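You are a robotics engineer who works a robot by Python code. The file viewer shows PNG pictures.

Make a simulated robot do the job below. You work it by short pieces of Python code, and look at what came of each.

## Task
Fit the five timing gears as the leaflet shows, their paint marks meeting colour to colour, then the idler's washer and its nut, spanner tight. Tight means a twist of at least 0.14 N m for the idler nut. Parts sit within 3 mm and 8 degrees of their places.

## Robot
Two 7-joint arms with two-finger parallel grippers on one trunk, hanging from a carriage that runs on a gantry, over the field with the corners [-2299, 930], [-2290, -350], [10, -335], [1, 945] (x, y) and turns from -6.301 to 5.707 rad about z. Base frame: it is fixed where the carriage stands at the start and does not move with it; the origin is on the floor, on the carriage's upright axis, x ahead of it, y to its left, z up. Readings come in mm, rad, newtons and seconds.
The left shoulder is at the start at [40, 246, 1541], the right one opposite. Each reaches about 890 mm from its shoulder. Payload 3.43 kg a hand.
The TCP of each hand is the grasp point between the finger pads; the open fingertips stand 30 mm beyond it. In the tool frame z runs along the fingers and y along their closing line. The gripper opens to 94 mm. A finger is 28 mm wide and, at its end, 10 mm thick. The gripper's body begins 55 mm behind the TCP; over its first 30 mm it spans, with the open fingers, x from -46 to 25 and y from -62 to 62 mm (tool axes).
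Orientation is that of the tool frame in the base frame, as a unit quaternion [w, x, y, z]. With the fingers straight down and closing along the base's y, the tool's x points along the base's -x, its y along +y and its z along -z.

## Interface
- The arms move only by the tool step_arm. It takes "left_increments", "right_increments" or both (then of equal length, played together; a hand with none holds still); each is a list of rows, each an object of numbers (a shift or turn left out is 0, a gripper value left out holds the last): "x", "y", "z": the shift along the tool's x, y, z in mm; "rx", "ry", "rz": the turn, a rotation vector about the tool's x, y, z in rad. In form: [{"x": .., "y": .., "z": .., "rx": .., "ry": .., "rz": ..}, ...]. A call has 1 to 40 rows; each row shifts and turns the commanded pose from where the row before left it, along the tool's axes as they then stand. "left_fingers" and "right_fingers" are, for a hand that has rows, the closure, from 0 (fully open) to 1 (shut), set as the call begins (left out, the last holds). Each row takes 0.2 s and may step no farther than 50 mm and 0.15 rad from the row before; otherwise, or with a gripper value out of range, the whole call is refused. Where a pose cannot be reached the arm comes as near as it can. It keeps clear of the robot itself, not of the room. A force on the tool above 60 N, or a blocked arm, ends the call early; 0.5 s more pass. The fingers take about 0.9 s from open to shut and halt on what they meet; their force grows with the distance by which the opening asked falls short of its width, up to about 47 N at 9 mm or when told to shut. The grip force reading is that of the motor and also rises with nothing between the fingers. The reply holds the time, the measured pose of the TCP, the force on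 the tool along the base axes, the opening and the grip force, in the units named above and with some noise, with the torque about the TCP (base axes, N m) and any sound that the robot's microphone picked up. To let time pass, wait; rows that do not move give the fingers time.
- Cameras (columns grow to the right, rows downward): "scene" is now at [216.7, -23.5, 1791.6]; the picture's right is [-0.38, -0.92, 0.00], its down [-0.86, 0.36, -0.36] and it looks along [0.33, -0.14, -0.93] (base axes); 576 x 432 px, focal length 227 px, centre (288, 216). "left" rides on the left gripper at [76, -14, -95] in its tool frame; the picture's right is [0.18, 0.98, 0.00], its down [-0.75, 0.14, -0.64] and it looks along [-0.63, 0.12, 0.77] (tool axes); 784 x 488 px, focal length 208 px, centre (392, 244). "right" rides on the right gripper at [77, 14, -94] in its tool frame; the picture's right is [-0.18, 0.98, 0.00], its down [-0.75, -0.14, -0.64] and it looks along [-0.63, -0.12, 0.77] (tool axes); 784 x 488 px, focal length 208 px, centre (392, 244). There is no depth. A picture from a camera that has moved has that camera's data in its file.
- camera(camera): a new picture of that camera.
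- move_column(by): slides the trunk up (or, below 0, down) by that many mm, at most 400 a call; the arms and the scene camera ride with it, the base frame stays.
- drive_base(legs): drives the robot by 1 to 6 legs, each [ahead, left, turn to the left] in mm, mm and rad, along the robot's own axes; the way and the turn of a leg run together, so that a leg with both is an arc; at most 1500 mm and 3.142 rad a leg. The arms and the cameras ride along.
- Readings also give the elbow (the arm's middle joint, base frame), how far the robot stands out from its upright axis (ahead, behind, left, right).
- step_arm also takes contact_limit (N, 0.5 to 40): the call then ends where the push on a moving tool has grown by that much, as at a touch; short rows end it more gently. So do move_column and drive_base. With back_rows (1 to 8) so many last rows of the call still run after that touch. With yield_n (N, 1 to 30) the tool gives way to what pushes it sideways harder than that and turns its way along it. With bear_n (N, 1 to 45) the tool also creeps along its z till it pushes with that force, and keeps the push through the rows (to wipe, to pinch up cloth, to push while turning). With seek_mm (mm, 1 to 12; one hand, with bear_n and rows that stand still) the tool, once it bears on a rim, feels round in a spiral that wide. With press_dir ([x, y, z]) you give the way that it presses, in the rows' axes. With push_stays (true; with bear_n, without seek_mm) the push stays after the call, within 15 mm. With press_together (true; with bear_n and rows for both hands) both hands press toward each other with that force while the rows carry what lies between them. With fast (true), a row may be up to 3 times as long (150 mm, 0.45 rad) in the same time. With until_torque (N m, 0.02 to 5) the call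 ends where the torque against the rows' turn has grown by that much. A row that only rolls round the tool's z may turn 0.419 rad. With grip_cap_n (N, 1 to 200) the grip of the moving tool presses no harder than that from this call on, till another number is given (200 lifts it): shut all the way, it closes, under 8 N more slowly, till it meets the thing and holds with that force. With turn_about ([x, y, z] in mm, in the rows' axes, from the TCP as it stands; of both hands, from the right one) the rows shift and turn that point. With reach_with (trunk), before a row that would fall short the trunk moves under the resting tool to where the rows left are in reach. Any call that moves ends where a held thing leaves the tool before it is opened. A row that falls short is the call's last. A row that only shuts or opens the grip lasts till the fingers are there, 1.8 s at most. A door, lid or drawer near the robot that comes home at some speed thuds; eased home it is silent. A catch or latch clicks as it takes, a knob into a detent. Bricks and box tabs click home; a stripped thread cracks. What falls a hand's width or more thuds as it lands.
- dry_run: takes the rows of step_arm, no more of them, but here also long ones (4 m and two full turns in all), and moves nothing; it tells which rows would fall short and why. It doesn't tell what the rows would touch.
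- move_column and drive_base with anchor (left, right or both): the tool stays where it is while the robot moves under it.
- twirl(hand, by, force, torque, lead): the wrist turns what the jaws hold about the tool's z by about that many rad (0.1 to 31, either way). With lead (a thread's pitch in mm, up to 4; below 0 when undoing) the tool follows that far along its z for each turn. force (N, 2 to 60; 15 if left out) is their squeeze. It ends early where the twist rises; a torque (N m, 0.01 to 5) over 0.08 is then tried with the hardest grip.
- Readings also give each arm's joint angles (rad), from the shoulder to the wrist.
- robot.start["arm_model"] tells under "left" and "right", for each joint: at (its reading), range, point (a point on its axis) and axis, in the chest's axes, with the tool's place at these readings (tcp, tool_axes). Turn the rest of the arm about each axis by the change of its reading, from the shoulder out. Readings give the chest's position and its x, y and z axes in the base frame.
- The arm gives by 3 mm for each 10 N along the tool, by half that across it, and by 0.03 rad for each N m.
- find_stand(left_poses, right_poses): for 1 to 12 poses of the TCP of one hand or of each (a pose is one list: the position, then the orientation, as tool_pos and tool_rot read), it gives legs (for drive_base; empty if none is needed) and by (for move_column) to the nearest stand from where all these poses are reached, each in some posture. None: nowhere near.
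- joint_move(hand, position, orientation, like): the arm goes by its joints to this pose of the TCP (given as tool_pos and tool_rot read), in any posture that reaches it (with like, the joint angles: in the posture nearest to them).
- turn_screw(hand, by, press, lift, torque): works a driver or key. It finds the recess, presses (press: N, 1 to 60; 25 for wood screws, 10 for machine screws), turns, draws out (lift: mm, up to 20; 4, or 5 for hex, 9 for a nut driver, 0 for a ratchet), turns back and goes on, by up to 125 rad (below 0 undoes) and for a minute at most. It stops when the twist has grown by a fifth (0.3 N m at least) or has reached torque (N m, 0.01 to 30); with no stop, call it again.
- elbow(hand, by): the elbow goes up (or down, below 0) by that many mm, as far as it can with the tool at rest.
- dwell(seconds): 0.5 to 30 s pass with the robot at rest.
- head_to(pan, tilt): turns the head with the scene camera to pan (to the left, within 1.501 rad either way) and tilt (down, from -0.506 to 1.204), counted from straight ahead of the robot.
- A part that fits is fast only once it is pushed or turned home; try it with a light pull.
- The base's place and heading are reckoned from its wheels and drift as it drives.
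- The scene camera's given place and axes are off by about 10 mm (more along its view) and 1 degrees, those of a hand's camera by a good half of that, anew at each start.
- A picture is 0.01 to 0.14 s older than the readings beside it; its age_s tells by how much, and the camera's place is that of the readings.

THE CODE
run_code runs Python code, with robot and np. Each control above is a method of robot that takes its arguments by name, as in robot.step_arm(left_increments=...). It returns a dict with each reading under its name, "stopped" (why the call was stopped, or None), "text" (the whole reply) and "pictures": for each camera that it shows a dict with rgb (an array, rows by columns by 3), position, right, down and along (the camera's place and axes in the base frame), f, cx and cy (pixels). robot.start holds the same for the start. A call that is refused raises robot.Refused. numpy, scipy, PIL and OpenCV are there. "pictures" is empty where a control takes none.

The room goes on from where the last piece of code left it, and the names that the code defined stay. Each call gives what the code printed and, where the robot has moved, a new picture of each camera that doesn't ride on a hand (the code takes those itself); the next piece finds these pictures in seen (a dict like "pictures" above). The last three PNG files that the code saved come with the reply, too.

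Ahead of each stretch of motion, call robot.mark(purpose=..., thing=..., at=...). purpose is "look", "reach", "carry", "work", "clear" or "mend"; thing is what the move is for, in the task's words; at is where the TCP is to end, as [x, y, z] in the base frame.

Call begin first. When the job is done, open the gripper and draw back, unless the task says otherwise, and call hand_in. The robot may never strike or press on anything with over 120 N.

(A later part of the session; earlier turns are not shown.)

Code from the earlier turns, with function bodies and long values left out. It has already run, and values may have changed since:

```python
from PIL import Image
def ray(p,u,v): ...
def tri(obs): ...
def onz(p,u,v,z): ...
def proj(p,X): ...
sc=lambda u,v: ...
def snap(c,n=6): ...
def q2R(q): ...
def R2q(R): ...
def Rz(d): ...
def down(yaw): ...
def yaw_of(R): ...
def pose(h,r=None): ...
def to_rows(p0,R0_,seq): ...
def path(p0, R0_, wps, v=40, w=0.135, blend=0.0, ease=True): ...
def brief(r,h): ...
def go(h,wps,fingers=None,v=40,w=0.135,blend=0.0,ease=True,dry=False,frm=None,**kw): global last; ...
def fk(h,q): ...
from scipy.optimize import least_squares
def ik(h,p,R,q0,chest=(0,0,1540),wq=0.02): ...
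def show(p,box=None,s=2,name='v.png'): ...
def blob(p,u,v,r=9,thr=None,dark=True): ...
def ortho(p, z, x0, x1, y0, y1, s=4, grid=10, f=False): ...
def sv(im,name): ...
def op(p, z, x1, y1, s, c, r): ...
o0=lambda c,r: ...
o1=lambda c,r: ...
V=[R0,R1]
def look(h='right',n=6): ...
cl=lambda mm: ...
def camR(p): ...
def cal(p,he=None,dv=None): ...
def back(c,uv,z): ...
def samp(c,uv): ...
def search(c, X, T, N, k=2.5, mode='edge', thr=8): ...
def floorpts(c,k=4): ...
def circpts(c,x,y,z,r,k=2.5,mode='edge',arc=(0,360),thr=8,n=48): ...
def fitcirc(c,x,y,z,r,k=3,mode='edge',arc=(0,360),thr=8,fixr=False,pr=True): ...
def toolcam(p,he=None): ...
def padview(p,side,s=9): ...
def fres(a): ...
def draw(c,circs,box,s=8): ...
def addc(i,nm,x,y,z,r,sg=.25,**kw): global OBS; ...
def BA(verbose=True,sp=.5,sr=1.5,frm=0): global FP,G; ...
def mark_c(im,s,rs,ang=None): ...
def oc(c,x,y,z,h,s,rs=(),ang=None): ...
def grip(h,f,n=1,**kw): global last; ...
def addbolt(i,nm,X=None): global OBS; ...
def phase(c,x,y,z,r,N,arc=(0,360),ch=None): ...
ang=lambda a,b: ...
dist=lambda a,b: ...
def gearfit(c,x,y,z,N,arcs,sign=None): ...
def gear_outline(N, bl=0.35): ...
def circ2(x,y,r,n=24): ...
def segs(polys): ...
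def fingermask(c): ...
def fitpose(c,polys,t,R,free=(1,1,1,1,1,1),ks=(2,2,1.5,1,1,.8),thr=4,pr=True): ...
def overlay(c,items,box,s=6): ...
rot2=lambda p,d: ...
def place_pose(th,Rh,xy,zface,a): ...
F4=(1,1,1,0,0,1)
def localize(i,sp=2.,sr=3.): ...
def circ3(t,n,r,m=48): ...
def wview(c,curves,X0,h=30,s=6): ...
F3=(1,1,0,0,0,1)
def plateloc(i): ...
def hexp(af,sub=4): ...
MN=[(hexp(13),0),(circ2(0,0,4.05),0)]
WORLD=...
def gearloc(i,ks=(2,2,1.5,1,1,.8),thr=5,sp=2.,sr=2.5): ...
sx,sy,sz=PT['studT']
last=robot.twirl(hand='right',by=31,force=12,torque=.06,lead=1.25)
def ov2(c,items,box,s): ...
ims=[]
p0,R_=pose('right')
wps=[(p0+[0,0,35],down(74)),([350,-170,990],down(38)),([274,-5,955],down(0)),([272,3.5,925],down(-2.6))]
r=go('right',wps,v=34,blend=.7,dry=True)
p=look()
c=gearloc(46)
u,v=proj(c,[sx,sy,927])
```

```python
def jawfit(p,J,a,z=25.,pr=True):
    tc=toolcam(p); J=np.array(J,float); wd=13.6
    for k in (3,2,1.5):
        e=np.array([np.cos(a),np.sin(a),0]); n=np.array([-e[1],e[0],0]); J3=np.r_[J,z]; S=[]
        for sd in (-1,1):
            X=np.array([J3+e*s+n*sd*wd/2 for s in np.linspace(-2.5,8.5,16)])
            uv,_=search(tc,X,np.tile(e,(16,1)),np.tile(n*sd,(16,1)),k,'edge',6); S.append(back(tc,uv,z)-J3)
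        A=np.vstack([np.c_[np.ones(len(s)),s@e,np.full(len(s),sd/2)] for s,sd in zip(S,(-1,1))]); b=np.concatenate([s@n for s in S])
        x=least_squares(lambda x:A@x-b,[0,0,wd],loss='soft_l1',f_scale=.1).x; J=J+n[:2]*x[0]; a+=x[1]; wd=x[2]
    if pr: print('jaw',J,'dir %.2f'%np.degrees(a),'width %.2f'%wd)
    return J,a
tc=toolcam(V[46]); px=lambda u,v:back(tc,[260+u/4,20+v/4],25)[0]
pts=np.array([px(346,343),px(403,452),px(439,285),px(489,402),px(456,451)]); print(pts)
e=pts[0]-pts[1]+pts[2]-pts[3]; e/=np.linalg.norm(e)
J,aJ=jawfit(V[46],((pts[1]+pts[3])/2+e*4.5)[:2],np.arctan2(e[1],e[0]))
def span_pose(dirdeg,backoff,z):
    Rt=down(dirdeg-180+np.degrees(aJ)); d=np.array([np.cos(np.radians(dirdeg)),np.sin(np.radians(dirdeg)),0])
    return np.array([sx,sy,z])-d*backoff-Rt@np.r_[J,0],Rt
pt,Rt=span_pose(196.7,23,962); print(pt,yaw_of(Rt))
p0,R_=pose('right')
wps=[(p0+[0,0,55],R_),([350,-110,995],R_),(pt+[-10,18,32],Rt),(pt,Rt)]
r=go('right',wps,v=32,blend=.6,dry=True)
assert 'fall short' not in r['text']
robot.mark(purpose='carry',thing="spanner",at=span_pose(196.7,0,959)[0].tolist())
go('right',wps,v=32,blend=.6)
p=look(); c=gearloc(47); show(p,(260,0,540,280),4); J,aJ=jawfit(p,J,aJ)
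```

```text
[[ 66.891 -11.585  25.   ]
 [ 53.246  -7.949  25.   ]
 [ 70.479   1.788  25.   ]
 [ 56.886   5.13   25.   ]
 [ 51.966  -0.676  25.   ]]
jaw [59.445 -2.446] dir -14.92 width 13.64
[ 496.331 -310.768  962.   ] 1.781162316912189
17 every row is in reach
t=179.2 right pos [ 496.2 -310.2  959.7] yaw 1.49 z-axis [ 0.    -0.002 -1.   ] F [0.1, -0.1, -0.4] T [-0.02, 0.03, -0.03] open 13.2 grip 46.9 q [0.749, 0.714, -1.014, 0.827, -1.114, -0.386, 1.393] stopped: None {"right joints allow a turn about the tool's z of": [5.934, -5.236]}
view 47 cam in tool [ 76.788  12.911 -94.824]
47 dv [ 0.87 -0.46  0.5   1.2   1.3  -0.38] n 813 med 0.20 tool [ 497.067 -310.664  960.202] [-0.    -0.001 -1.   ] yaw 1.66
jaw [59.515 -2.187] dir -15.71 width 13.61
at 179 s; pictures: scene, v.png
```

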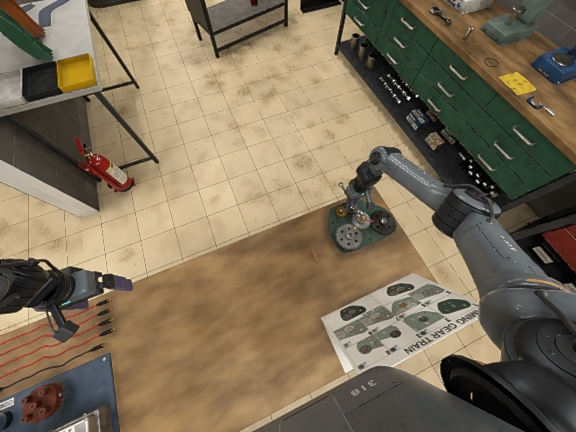

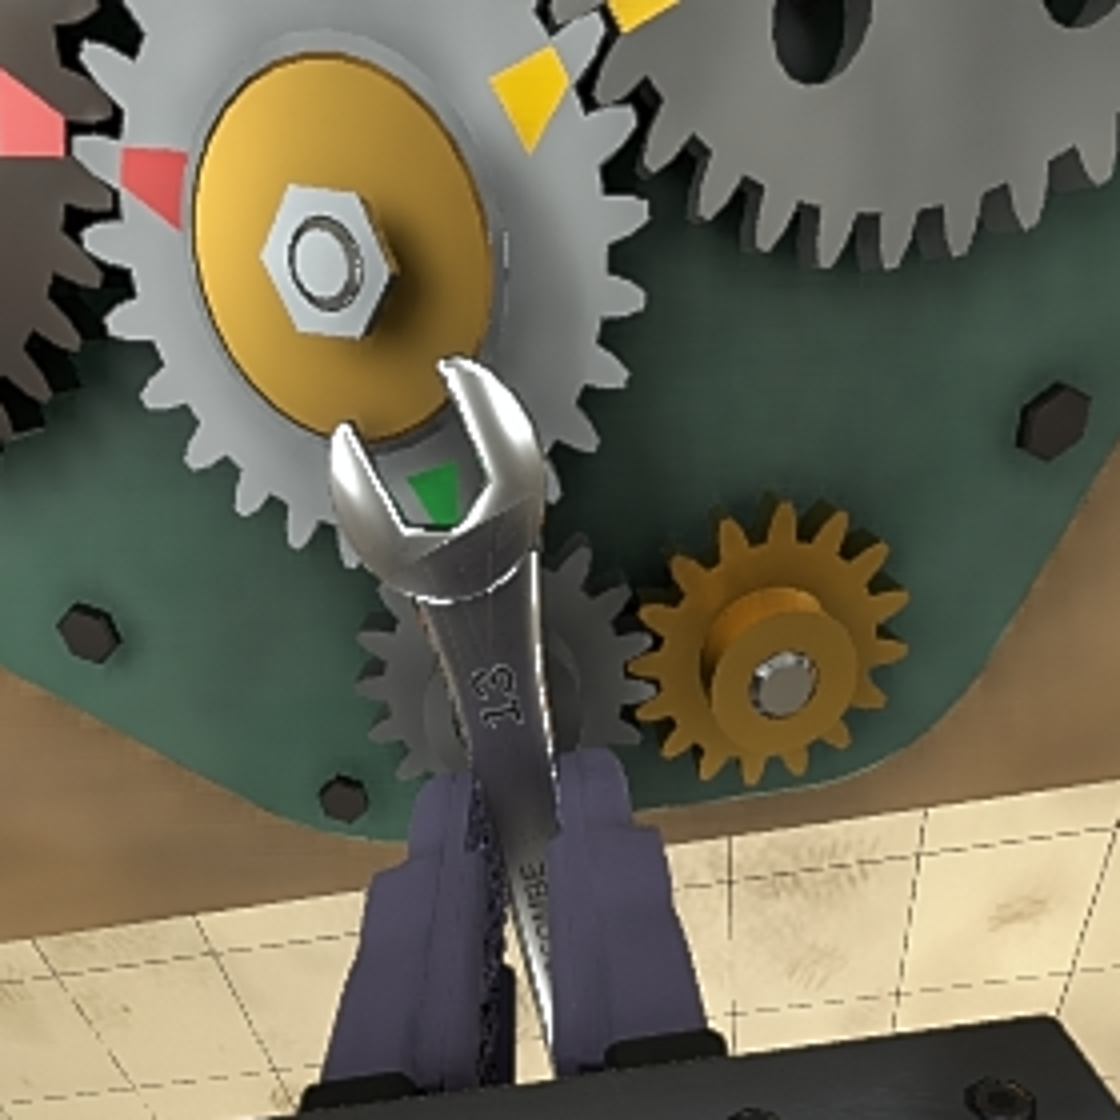

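```python
J=np.array([59.5,-2.25]); aJ=np.radians(-15.1); eJ=np.array([np.cos(aJ),np.sin(aJ),0]); nJ=np.array([-eJ[1],eJ[0],0])
def nutrel(i,a0=None):
    t,R_=cal(V[i])['tool']; tc=toolcam(V[i]); e=R_.T@(np.array([sx,sy,935.5])-t)
    k=fitcirc(tc,e[0],e[1],e[2]-2.8,3,k=1.5,mode='dn',pr=False)
    tn,Rn=fitpose(tc,MN[:1],e,Rz(np.degrees(aJ) if a0 is None else a0),free=F3,pr=False)
    for nm,x in (('hex',tn),('stud',k['c'])):
        d=x-np.r_[J,0]; print(nm,'along %.2f side %.2f'%(d@eJ,d@nJ),'z %.1f'%x[2])
    print('nut ang in tool %.2f'%np.degrees(np.arctan2(Rn[1,0],Rn[0,0])))
    return k['c']-np.r_[J,0]
d=nutrel(47)
mv=d-eJ*15.5; mv[2]=1.2
last=robot.step_arm(right_increments=[dict(x=mv[0]/3,y=mv[1]/3,z=mv[2]/3)]*3,contact_limit=3); brief(last,'right')
p=look(); c=gearloc(48); d=nutrel(48); show(p,(300,20,440,170),7)
```

```text
hex along 23.60 side -0.38 z 24.8
stud along 23.62 side -0.40 z 22.0
nut ang in tool -13.85
t=180.2 right pos [ 489.1 -313.   957.7] yaw 1.60 z-axis [ 0.    -0.002 -1.   ] F [-0.1, -0.8, -0.6] T [-0.04, 0.01, -0.04] open 13.2 grip 47.0 q [0.724, 0.738, -1.007, 0.869, -1.11, -0.387, 1.408] stopped: None {"right joints allow a turn about the tool's z of": [5.934, -5.236]}
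view 48 cam in tool [ 76.82   14.566 -95.027]
48 dv [-0.43  0.25  0.81 -0.31  1.16  0.57] n 891 med 0.20 tool [ 488.672 -312.749  958.512] [-0.001 -0.001 -1.   ] yaw 1.68
hex along 14.92 side -0.83 z 23.1
stud along 14.95 side -0.84 z 20.3
nut ang in tool -13.64
at 180 s; pictures: scene, v.png
```

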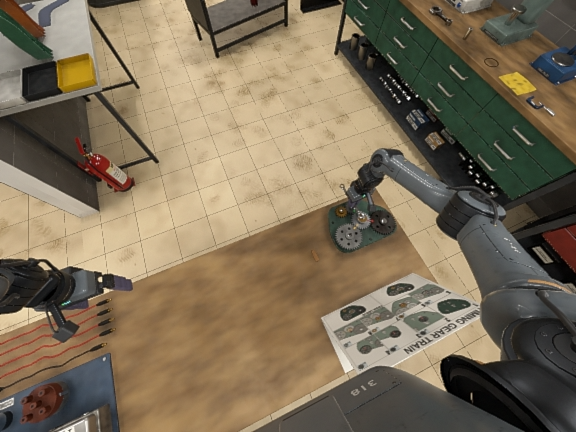

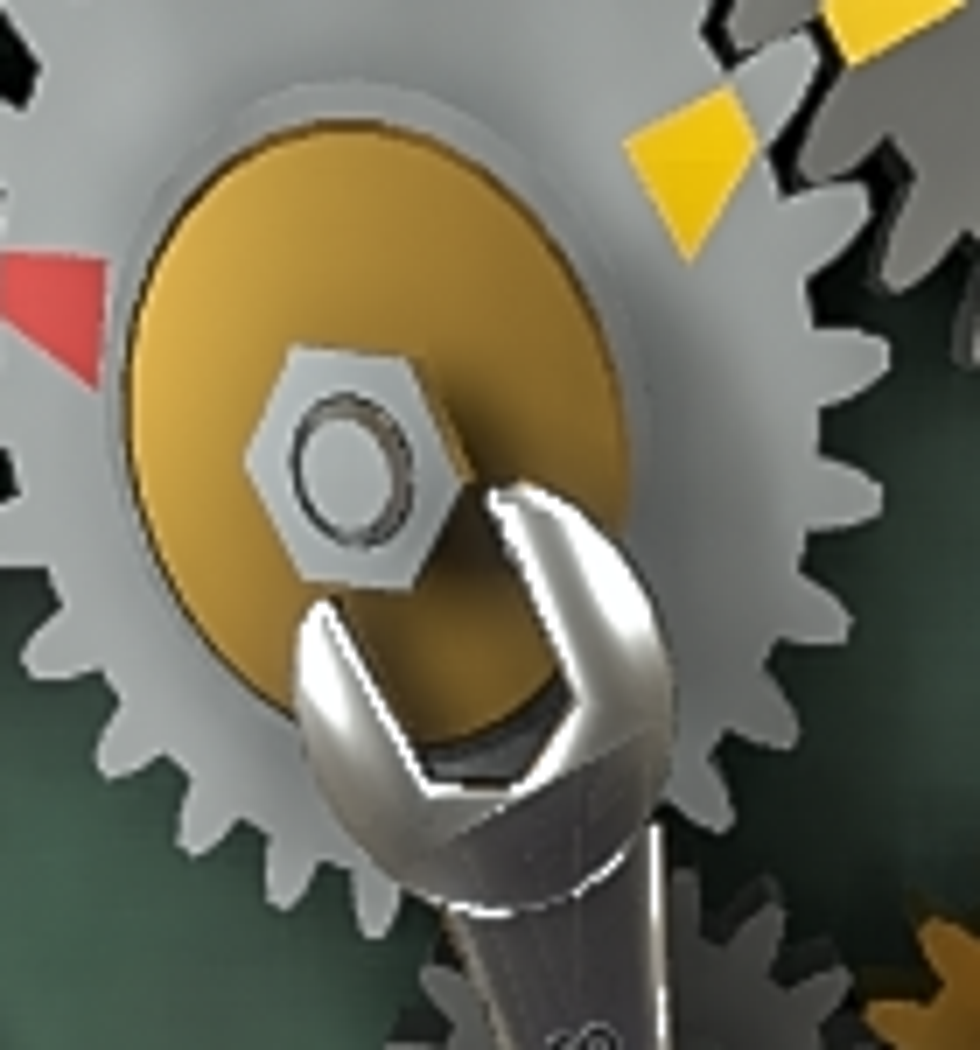

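```python
A=np.r_[J,28]+eJ*14.9; s=nJ*-.85; a=eJ*14.4/8
last=robot.step_arm(right_increments=[dict(x=s[0],y=s[1],rz=.021)]+[dict(x=a[0],y=a[1])]*8,turn_about=A.tolist(),contact_limit=5); brief(last,'right')
p=look(); c=gearloc(49); d=nutrel(49); show(p,(300,20,440,170),7); jawfit(p,J,aJ)
```

```text
t=182.4 right pos [ 475.3 -318.8  959.5] yaw 0.46 z-axis [ 0.002  0.002 -1.   ] F [1.3, 1.0, -0.9] T [0.04, 0.0, -0.04] open 13.2 grip 47.2 q [0.684, 0.784, -0.988, 0.942, -1.11, -0.391, 1.449] stopped: None {"right joints allow a turn about the tool's z of": [5.934, -5.236]}
view 49 cam in tool [ 77.403  13.909 -94.328]
49 dv [-0.28  0.07 -0.28  0.34 -0.9   0.27] n 1013 med 0.20 tool [ 475.017 -318.727  959.222] [-0.001 -0.    -1.   ] yaw 0.52
hex along 0.44 side -0.17 z 23.8
stud along 0.40 side -0.23 z 21.0
nut ang in tool -14.76
jaw [59.42  -2.548] dir -12.16 width 14.13
at 182 s; pictures: scene, v.png
```

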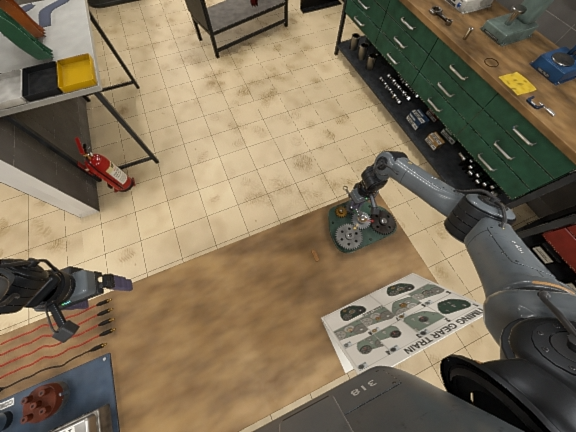

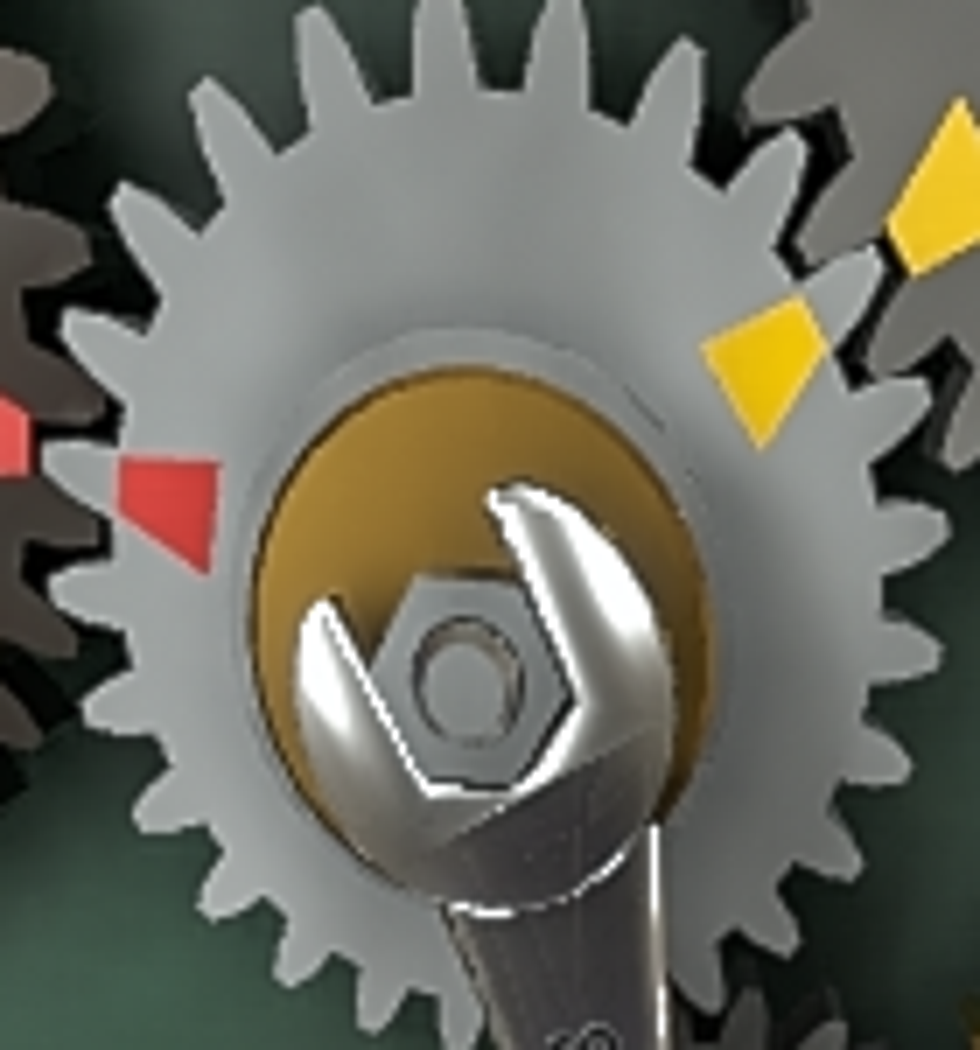

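```python
A=np.r_[J,28]+eJ*.4-nJ*.1
def nutT(r):
    t,R_=pose('right',r); arm=-(R_@A)/1000; F=np.array(r.get('right_mean force',r['right_force'])); T=np.array(r['right_wrist_torque'])
    v=(T+np.cross(arm,F))[2]; print('   twist about stud %.3f (Tz %.2f)'%(v,T[2]),'F',F); return v
robot.mark(purpose='work',thing="idler nut",at=[472,-340,959])
last=robot.step_arm(right_increments=[{'rz':.02}]*13+[{'z':0}]*3,turn_about=A.tolist(),until_torque=.2); brief(last,'right'); nutT(last)
p=look(); c=gearloc(50); d=nutrel(50,-19); show(p,(300,20,440,170),7)
```

```text
t=185.6 right pos [ 474.5 -334.1  957.3] yaw -14.36 z-axis [-0.006  0.001 -1.   ] F [-1.9, 2.2, -0.1] T [0.05, 0.07, 0.02] open 13.2 grip 47.0 q [0.667, 0.775, -0.918, 0.887, -1.121, -0.407, 1.632] stopped: None {'left_mean force': [-0.16, -0.03, -0.33], 'right_mean force': [-2.13, 2.81, -0.67], "right joints allow a turn about the tool's z of": [5.76, -5.411]}
   twist about stud 0.159 (Tz 0.02) F [-2.13  2.81 -0.67]
view 50 cam in tool [ 77.019  13.074 -95.253]
50 dv [-0.55 -0.01  1.11  1.01 -2.08  0.63] n 1070 med 0.20 tool [ 473.949 -334.112  958.411] [-0.005  0.002 -1.   ] yaw -14.33
hex along 0.39 side -0.49 z 23.2
stud along 0.47 side -0.36 z 20.4
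nut ang in tool -14.31
at 186 s; pictures: scene, v.png
```

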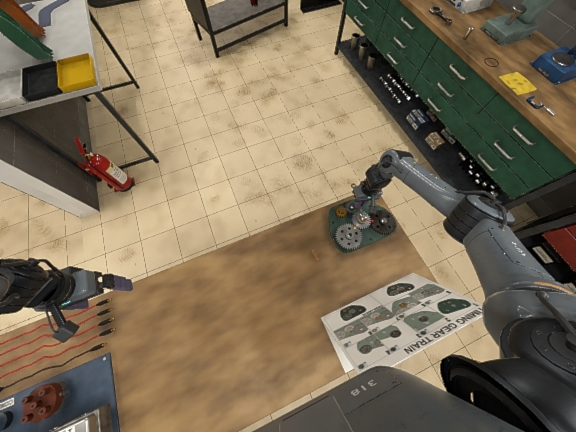

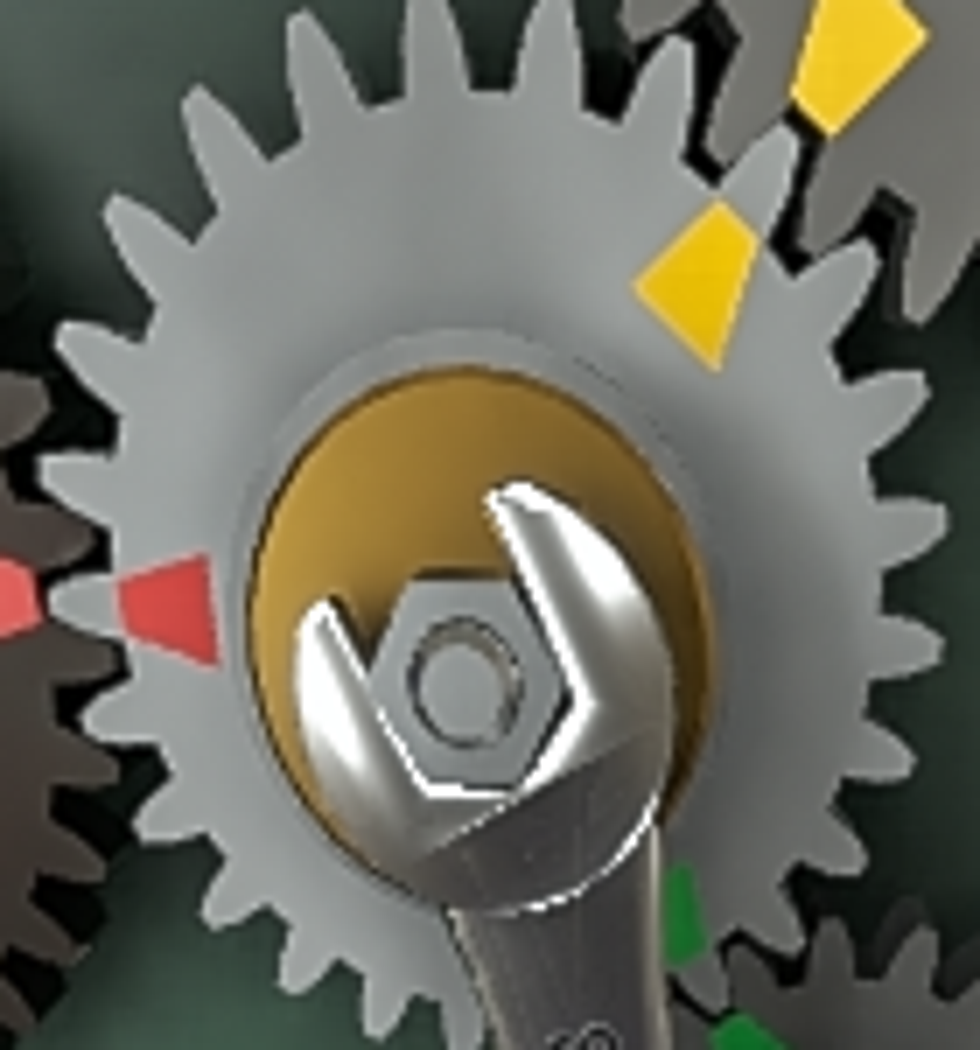

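```python
last=robot.step_arm(right_increments=[{'rz':.02}]*6+[{'z':0}]*4,turn_about=A.tolist(),until_torque=.14); brief(last,'right'); nutT(last)
p=look(); c=gearloc(51); d=nutrel(51,-16)
sv(np.hstack([np.array(Image.fromarray(V[i]['rgb']).crop((335,80,402,155)).resize((536,600),Image.BICUBIC)) for i in (49,50,51)]),'v.png')
```

```text
t=187.6 right pos [ 472.5 -340.3  956.7] yaw -19.23 z-axis [-0.001  0.004 -1.   ] F [-0.5, 1.2, 0.4] T [0.05, 0.04, -0.05] open 13.2 grip 47.4 q [0.651, 0.778, -0.892, 0.883, -1.121, -0.412, 1.696] stopped: stopped in row 6 (right hand): the torque grew by the amount asked; the commanded pose is now the measured one {"right joints allow a turn about the tool's z of": [5.585, -5.411], 'stopped in row 6 (right hand)': 'the torque grew by the amount asked; the commanded pose is now the measured one'}
   twist about stud 0.010 (Tz -0.05) F [-0.5  1.2  0.4]
view 51 cam in tool [ 77.048  14.655 -95.645]
51 dv [ 0.24  1.22  1.78 -0.16 -2.14  0.74] n 1107 med 0.20 tool [ 472.741 -339.081  958.479] [-0.002  0.004 -1.   ] yaw -19.20
hex along 0.56 side -0.38 z 23.1
stud along 0.57 side -0.38 z 20.3
nut ang in tool -18.73
at 188 s; pictures: scene, v.png
```

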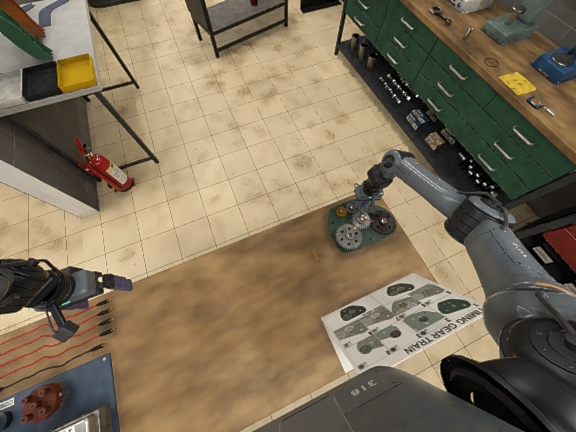

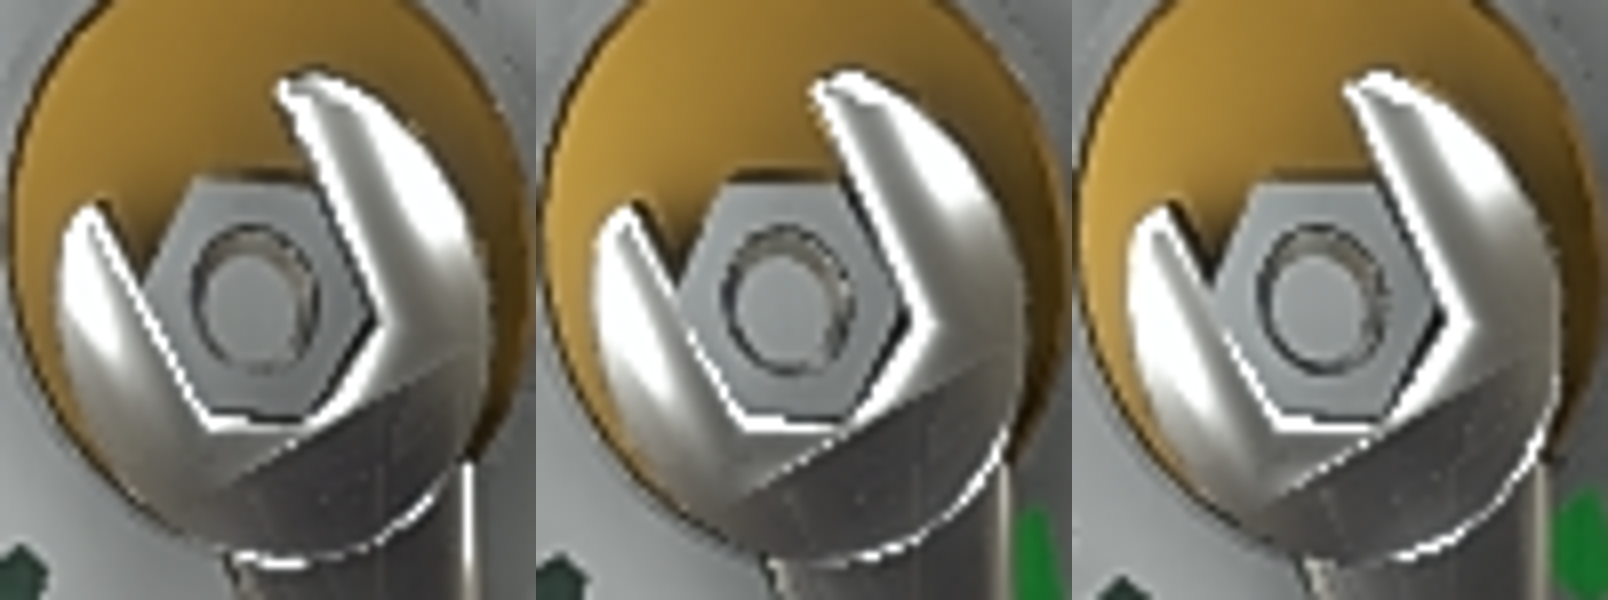

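```python
last=robot.step_arm(right_increments=[{'rz':.008}]*2+[{'z':0}]*4,turn_about=A.tolist()); brief(last,'right'); nutT(last)
p=look(); c=gearloc(52)
def edgeang(i,a0):
    t,R_=cal(V[i])['tool']; tc=toolcam(V[i]); e=R_.T@(np.array([sx,sy,935.5])-t); out=[]
    for da in (-30,30):
        a=np.radians(a0+da); n=np.array([np.cos(a),np.sin(a),0]); tt=np.array([-n[1],n[0],0])
        X=np.array([e+n*6.5+tt*s for s in np.linspace(-2.9,2.9,14)])
        uv,_=search(tc,X,np.tile(tt,(14,1)),np.tile(n,(14,1)),2,'dn',6); Y=back(tc,uv,e[2])-e
        out.append(a0-np.degrees(np.polyfit(Y@tt,Y@n,1)[0]))
    print(i,np.round(out,1),'world %.1f'%(yaw_of(R_)+180-np.mean(out)))
for i in (47,48,49,50,51,52): edgeang(i,-16)
```

```text
t=188.9 right pos [ 472.2 -340.8  957. ] yaw -19.70 z-axis [-0.001  0.004 -1.   ] F [0.0, 0.4, 0.1] T [0.0, 0.02, 0.03] open 13.2 grip 47.9 q [0.651, 0.78, -0.888, 0.883, -1.122, -0.414, 1.703] stopped: None {'left_mean force': [-0.17, -0.29, -0.04], 'right_mean force': [-0.13, 0.29, -1.18], "right joints allow a turn about the tool's z of": [5.585, -5.585]}
   twist about stud 0.044 (Tz 0.03) F [-0.13  0.29 -1.18]
view 52 cam in tool [ 77.537  16.546 -95.936]
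52 dv [ 0.29  1.28  1.79 -0.15 -0.05 -0.68] n 1106 med 0.20 tool [ 472.487 -339.523  958.792] [-0.002  0.004 -1.   ] yaw -19.68
47 [-13.6 -13.5] world 195.2
48 [-13.  -13.8] world 195.1
49 [-14.9 -16.5] world 196.2
50 [-17.8 -19.1] world 184.1
51 [-17.6 -19. ] world 179.1
52 [-17.9 -19. ] world 178.8
at 189 s; pictures: scene
```

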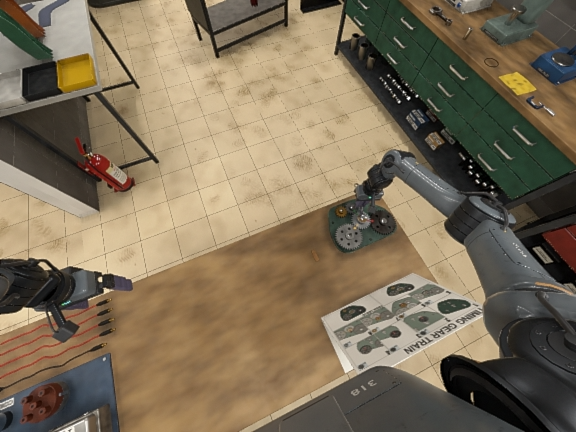

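```python
last=robot.step_arm(right_increments=[{'rz':.01}]*2+[{'z':0}]*4,turn_about=A.tolist()); brief(last,'right'); nutT(last)
p=look(); c=gearloc(53); edgeang(53,-17)
```

```text
t=190.2 right pos [ 472.  -340.8  959.5] yaw -21.09 z-axis [-0.001  0.004 -1.   ] F [1.2, 0.8, 0.2] T [-0.14, 0.05, 0.13] open 13.2 grip 47.2 q [0.648, 0.78, -0.881, 0.881, -1.122, -0.415, 1.723] stopped: None {'left_mean force': [0.07, -0.03, 0.02], 'right_mean force': [0.24, 0.71, -0.34], "right joints allow a turn about the tool's z of": [5.585, -5.585]}
   twist about stud 0.175 (Tz 0.13) F [ 0.24  0.71 -0.34]
view 53 cam in tool [ 76.604  13.219 -92.847]
53 dv [ 0.09 -0.05 -0.73  0.71 -1.11  0.78] n 1126 med 0.20 tool [ 472.095 -340.851  958.769] [-0.002  0.004 -1.   ] yaw -21.10
53 [-18.5 -19.3] world 177.8
at 190 s; pictures: scene
```

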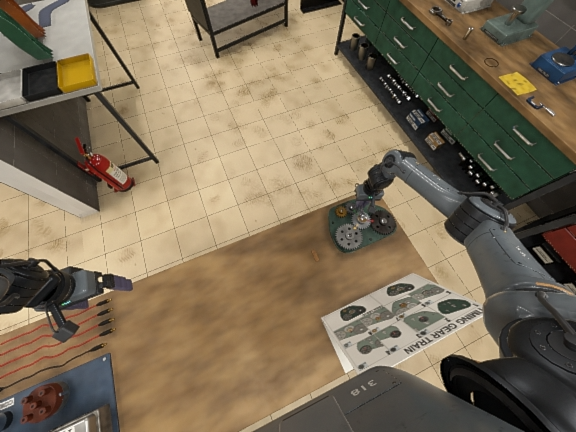

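```python
last=robot.step_arm(right_increments=[{'rz':.0125}]*4+[{'z':0}]*4,turn_about=A.tolist(),until_torque=.25); brief(last,'right'); nutT(last)
p=look(); c=gearloc(54); edgeang(54,-17); show(p,(300,20,440,170),6)
```

```text
t=191.9 right pos [ 471.6 -343.8  957.6] yaw -23.79 z-axis [-0.005  0.005 -1.   ] F [1.7, 2.3, -0.8] T [-0.02, -0.07, 0.21] open 13.2 grip 47.0 q [0.644, 0.778, -0.867, 0.871, -1.126, -0.417, 1.754] stopped: None {'left_mean force': [-0.07, 0.08, 0.04], 'right_mean force': [0.92, 2.04, -0.56], "right joints allow a turn about the tool's z of": [5.585, -5.585]}
   twist about stud 0.344 (Tz 0.21) F [ 0.92  2.04 -0.56]
view 54 cam in tool [ 78.491  14.237 -94.539]
54 dv [-0.35  0.31  0.93 -0.19 -1.63  0.74] n 1125 med 0.20 tool [ 471.253 -343.487  958.534] [-0.004  0.006 -1.   ] yaw -23.74
54 [-18.7 -19.3] world 175.3
at 192 s; pictures: scene, v.png
```

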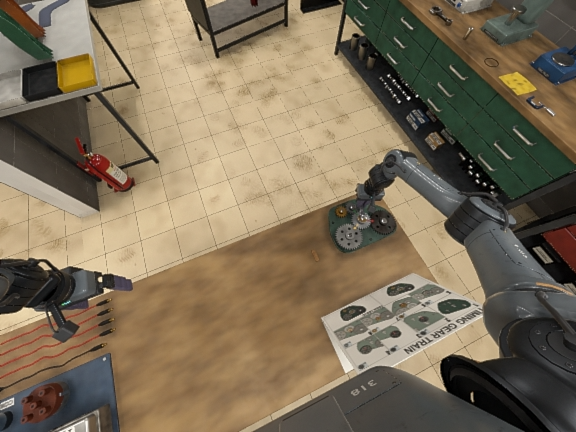

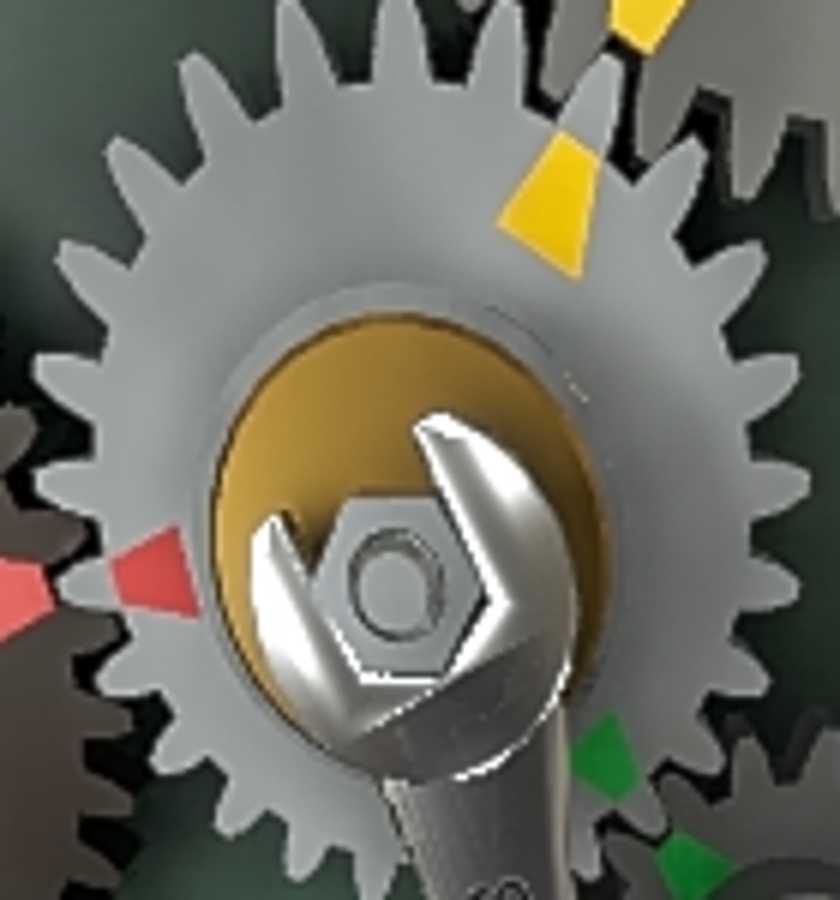

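```python
robot.mark(purpose='clear',thing="spanner",at=[495,-345,960])
s=-nJ*.3-eJ*.5
last=robot.step_arm(right_increments=[{'rz':-.036,'x':s[0]/2,'y':s[1]/2}]*2,turn_about=A.tolist()); brief(last,'right'); nutT(last)
p=look(); c=gearloc(55); edgeang(55,-17); nutrel(55,-16)
```

```text
t=192.6 right pos [ 473.9 -340.1  958. ] yaw -20.28 z-axis [ 0.001  0.004 -1.   ] F [0.3, 1.2, -1.9] T [0.04, 0.0, -0.09] open 13.2 grip 46.5 q [0.651, 0.775, -0.883, 0.871, -1.119, -0.414, 1.703] stopped: None {"right joints allow a turn about the tool's z of": [5.585, -5.585]}
   twist about stud -0.016 (Tz -0.09) F [ 0.3  1.2 -1.9]
view 55 cam in tool [ 77.265  13.1   -94.095]
55 dv [-0.14 -0.37  0.01  1.33  0.65  0.64] n 1098 med 0.20 tool [ 473.759 -340.47   958.007] [-0.     0.005 -1.   ] yaw -20.31
55 [-15.4 -17.5] world 176.1
hex along 1.97 side -0.27 z 22.6
stud along 1.97 side -0.27 z 19.8
nut ang in tool -16.46
at 193 s; pictures: scene
```

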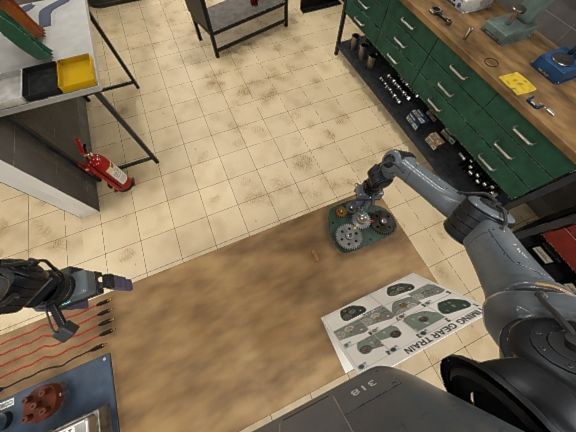

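```python
p0,R_=pose('right'); b=p0+R_@(-eJ*19)+[0,0,3]
go('right',[(b,R_)],v=5,contact_limit=8)
assert not last['stopped']
p=look(); c=gearloc(56); edgeang(56,-16); show(p,(160,0,620,300),3,'a.png')
p0,R_=pose('right'); Rt=down(-2.6); home=np.array([273.3,4.,890.8])
robot.mark(purpose='carry',thing="spanner",at=home.tolist())
go('right',[(p0+[0,0,35],R_),([400,-190,1000],down(-10)),(home+[8,-20,70],Rt),(home+[0,0,12],Rt)],v=34,blend=.6)
go('right',[(home-[0,0,4],Rt)],v=3,contact_limit=3)
p=look(); show(p)
```

```text
t=194.3 right pos [ 493.4 -343.   960.5] yaw -19.81 z-axis [ 0.001  0.004 -1.   ] F [-0.1, 0.1, -0.8] T [-0.01, 0.03, 0.01] open 13.2 grip 46.7 q [0.719, 0.723, -0.901, 0.752, -1.124, -0.408, 1.639] stopped: None {"right joints allow a turn about the tool's z of": [5.585, -5.585]}
view 56 cam in tool [ 78.557  14.088 -95.691]
56 dv [-0.98  0.47  1.37  0.09 -0.74 -1.44] n 881 med 0.20 tool [ 492.423 -342.528  961.868] [-0.001  0.004 -1.   ] yaw -19.72
56 [-15.7 -15.6] world 175.9
t=198.2 right pos [271.    4.5 904. ] yaw -2.86 z-axis [-0.002  0.002 -1.   ] F [0.5, -0.2, -0.6] T [-0.01, 0.05, 0.01] open 13.2 grip 47.4 q [0.335, 0.525, -1.187, 1.58, -1.0, -0.962, 2.15] stopped: None {"right joints allow a turn about the tool's z of": [3.491, -5.934]}
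t=200.3 right pos [274.2   4.2 890.9] yaw -2.29 z-axis [-0.002  0.    -1.   ] F [0.0, 0.3, 0.6] T [-0.04, 0.03, 0.02] open 13.2 grip 47.4 q [0.34, 0.515, -1.211, 1.527, -0.935, -0.937, 2.087] stopped: stopped in row 8 (right hand): the force on the tool changed by as much as was asked; the commanded pose now lies on the row's line, as far along as the tool got {"right joints allow a turn about the tool's z of": [3.316, -5.934], 'stopped in row 8 (right hand)': "the force on the tool changed by as much as was asked; the commanded pose now lies on the row's line, as far along as the tool got"}
view 57 cam in tool [ 76.837  14.643 -94.747]
at 200 s; pictures: scene, a.png, v.png
```

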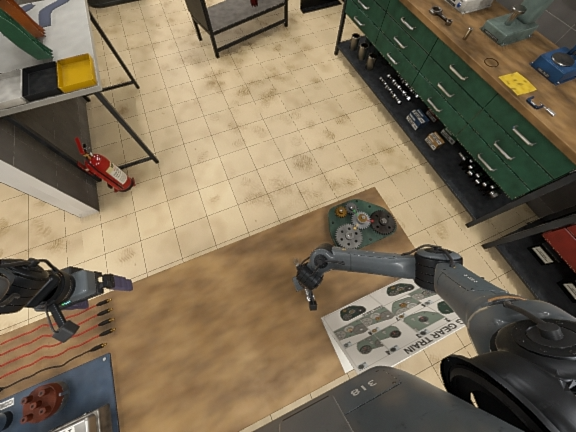

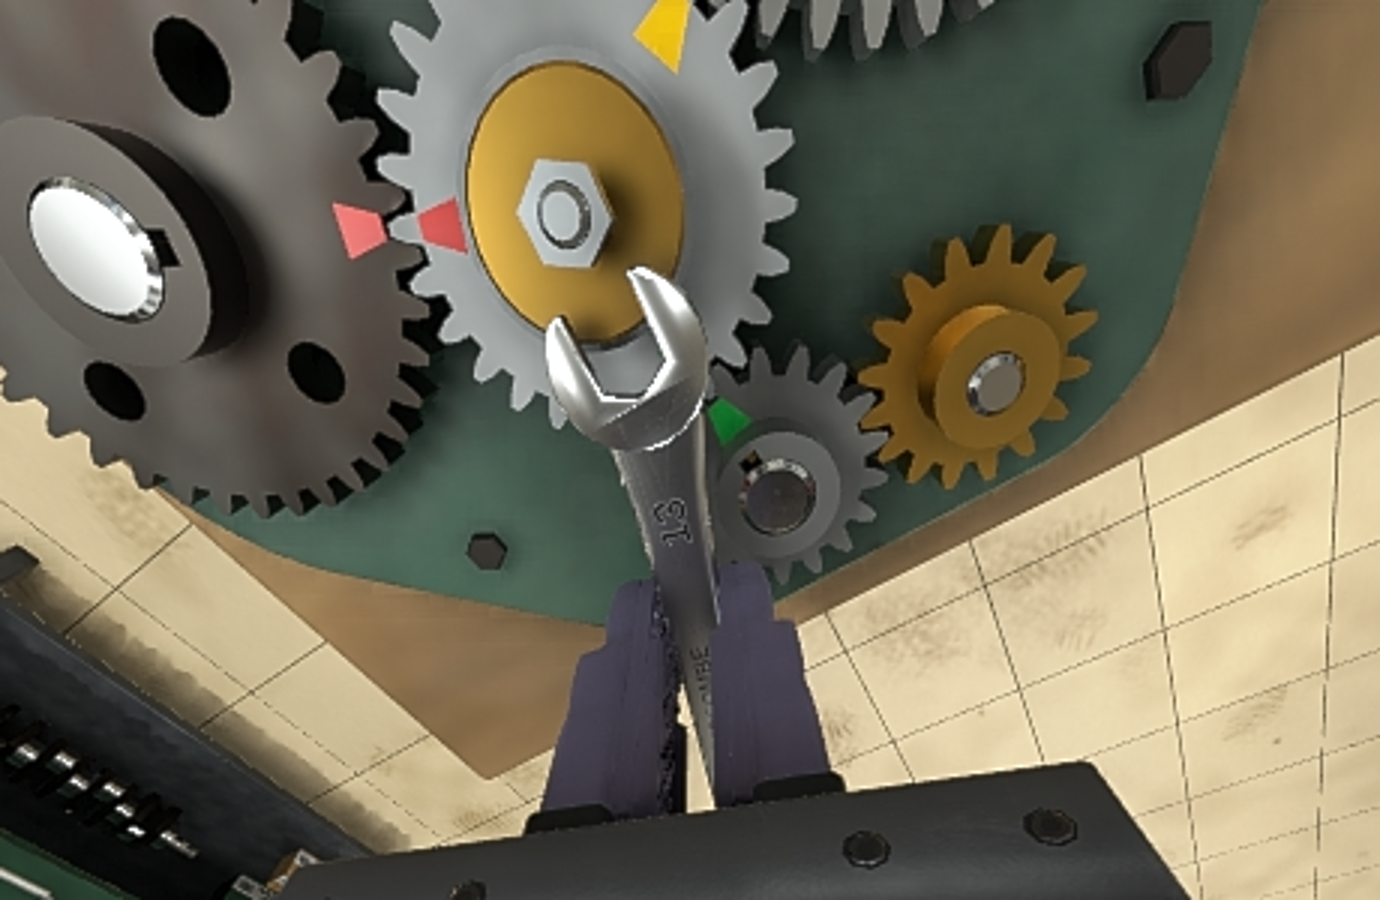

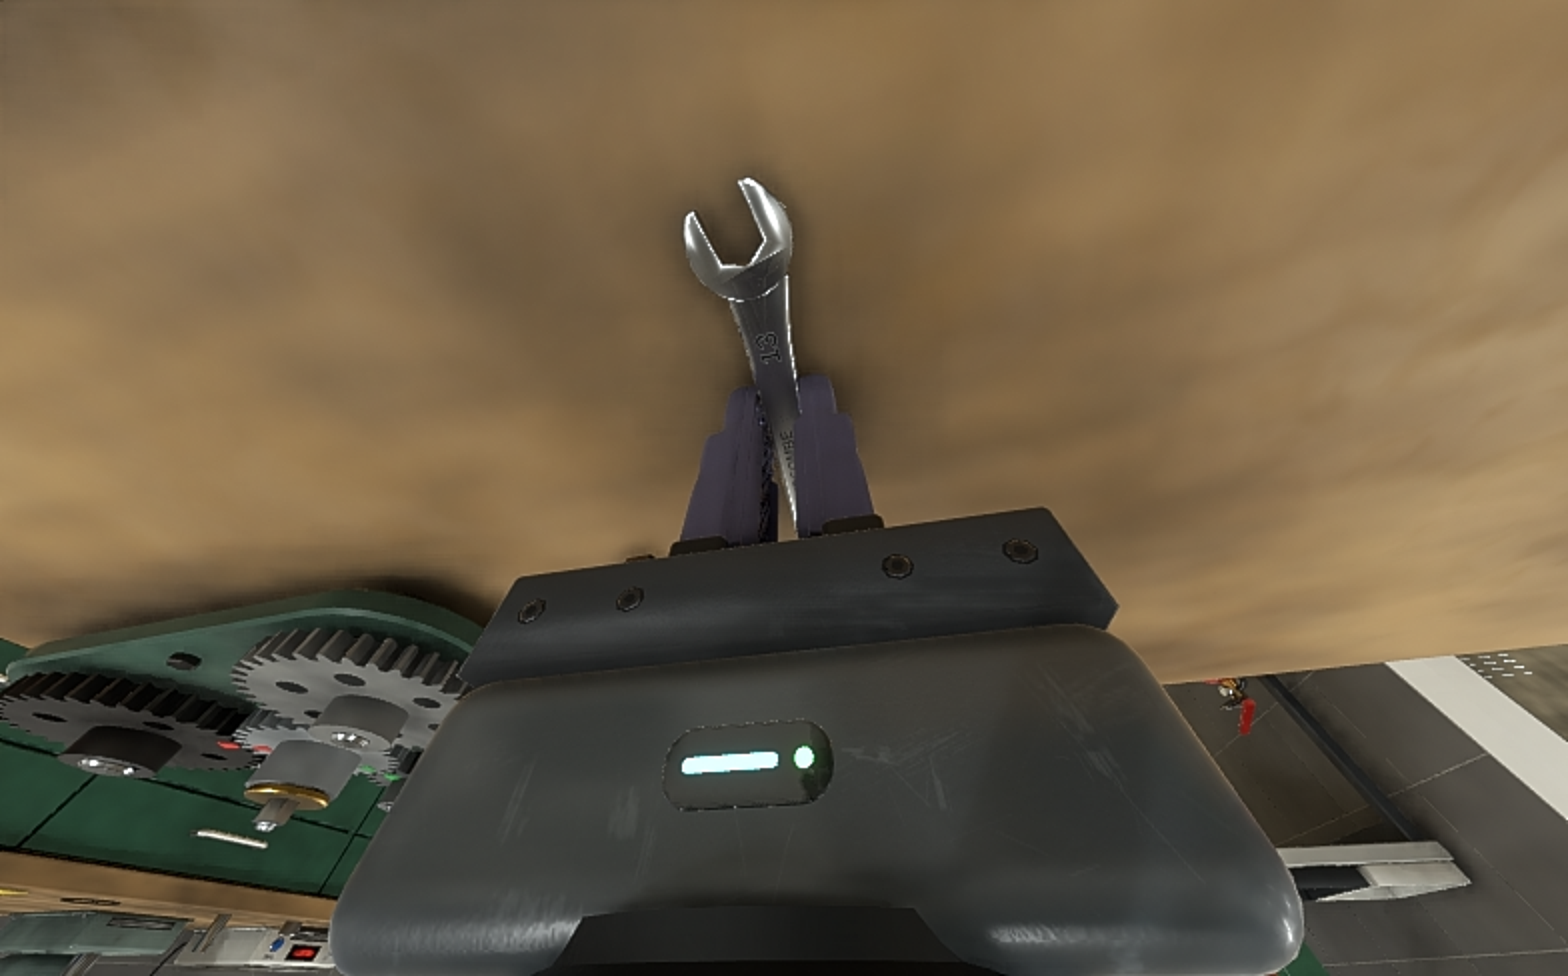

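```python
p0,R_=pose('right')
robot.mark(purpose='clear',thing="spanner",at=(p0+[10,0,150]).tolist())
grip('right',cl(40))
go('right',[(p0+[0,0,50],R_),(p0+[10,0,150],R_)],v=34,blend=.6,fingers=0.0)
p=look(); c=gearloc(58); show(p)
for i in (54,56):
    print('view',i)
    for polys,t,R in WORLD[1 if i==56 else 0:]: fitpose(cal(V[i]),polys,t,R,free=F4)
sv(ortho(cal(V[43]),901,300,530,-470,-170,4,0),'o.png')
```

```text
t=201.0 right pos [274.2   4.2 890.8] yaw -2.29 z-axis [-0.002  0.    -1.   ] F [-0.2, -0.4, 0.3] T [0.02, 0.02, -0.02] open 40.1 grip 0.1 q [0.34, 0.515, -1.211, 1.527, -0.935, -0.937, 2.087] stopped: None {'left_mean force': [-0.41, -0.01, -0.19], 'right_mean force': [-0.29, -0.04, -0.01], "right joints allow a turn about the tool's z of": [3.316, -5.934]}
t=202.9 right pos [ 285.     4.4 1038.7] yaw -2.41 z-axis [-0.    -0.004 -1.   ] F [0.4, -0.2, 0.4] T [-0.02, 0.01, 0.02] open 93.8 grip 0.1 q [0.813, 0.586, -1.506, 1.96, -1.456, -0.717, 2.927] stopped: None {"right joints allow a turn about the tool's z of": [0.0, -6.283]}
view 58 cam in tool [ 78.009  15.058 -95.168]
58 dv [-0.56 -0.41  1.29 -1.28 -1.04  1.38] n 969 med 0.11 tool [ 284.441    3.987 1039.995] [ 0.002 -0.003 -1.   ] yaw -2.36
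view 54
pose [ 371.36 -239.73  901.41] axis [0. 0. 1.] ang -60.50 n 96 med 0.10
pose [ 372.73 -404.34  901.2 ] axis [0. 0. 1.] ang 63.77 n 478 med 0.10
pose [ 415.31 -321.8   901.87] axis [0. 0. 1.] ang 6.78 n 266 med 0.11
pose [ 482.44 -262.5   902.21] axis [0. 0. 1.] ang -6.03 n 175 med 0.19
pose [ 480.16 -313.02  902.62] axis [0. 0. 1.] ang -169.94 n 140 med 0.19
view 56
pose [ 372.71 -404.39  901.14] axis [0. 0. 1.] ang 63.74 n 377 med 0.11
pose [ 415.36 -321.84  901.82] axis [0. 0. 1.] ang 6.78 n 192 med 0.19
pose [ 482.58 -262.49  902.11] axis [0. 0. 1.] ang -6.07 n 180 med 0.11
pose [ 480.2  -313.08  902.87] axis [0. 0. 1.] ang -170.01 n 146 med 0.20
at 203 s; pictures: scene, v.png, o.png
```

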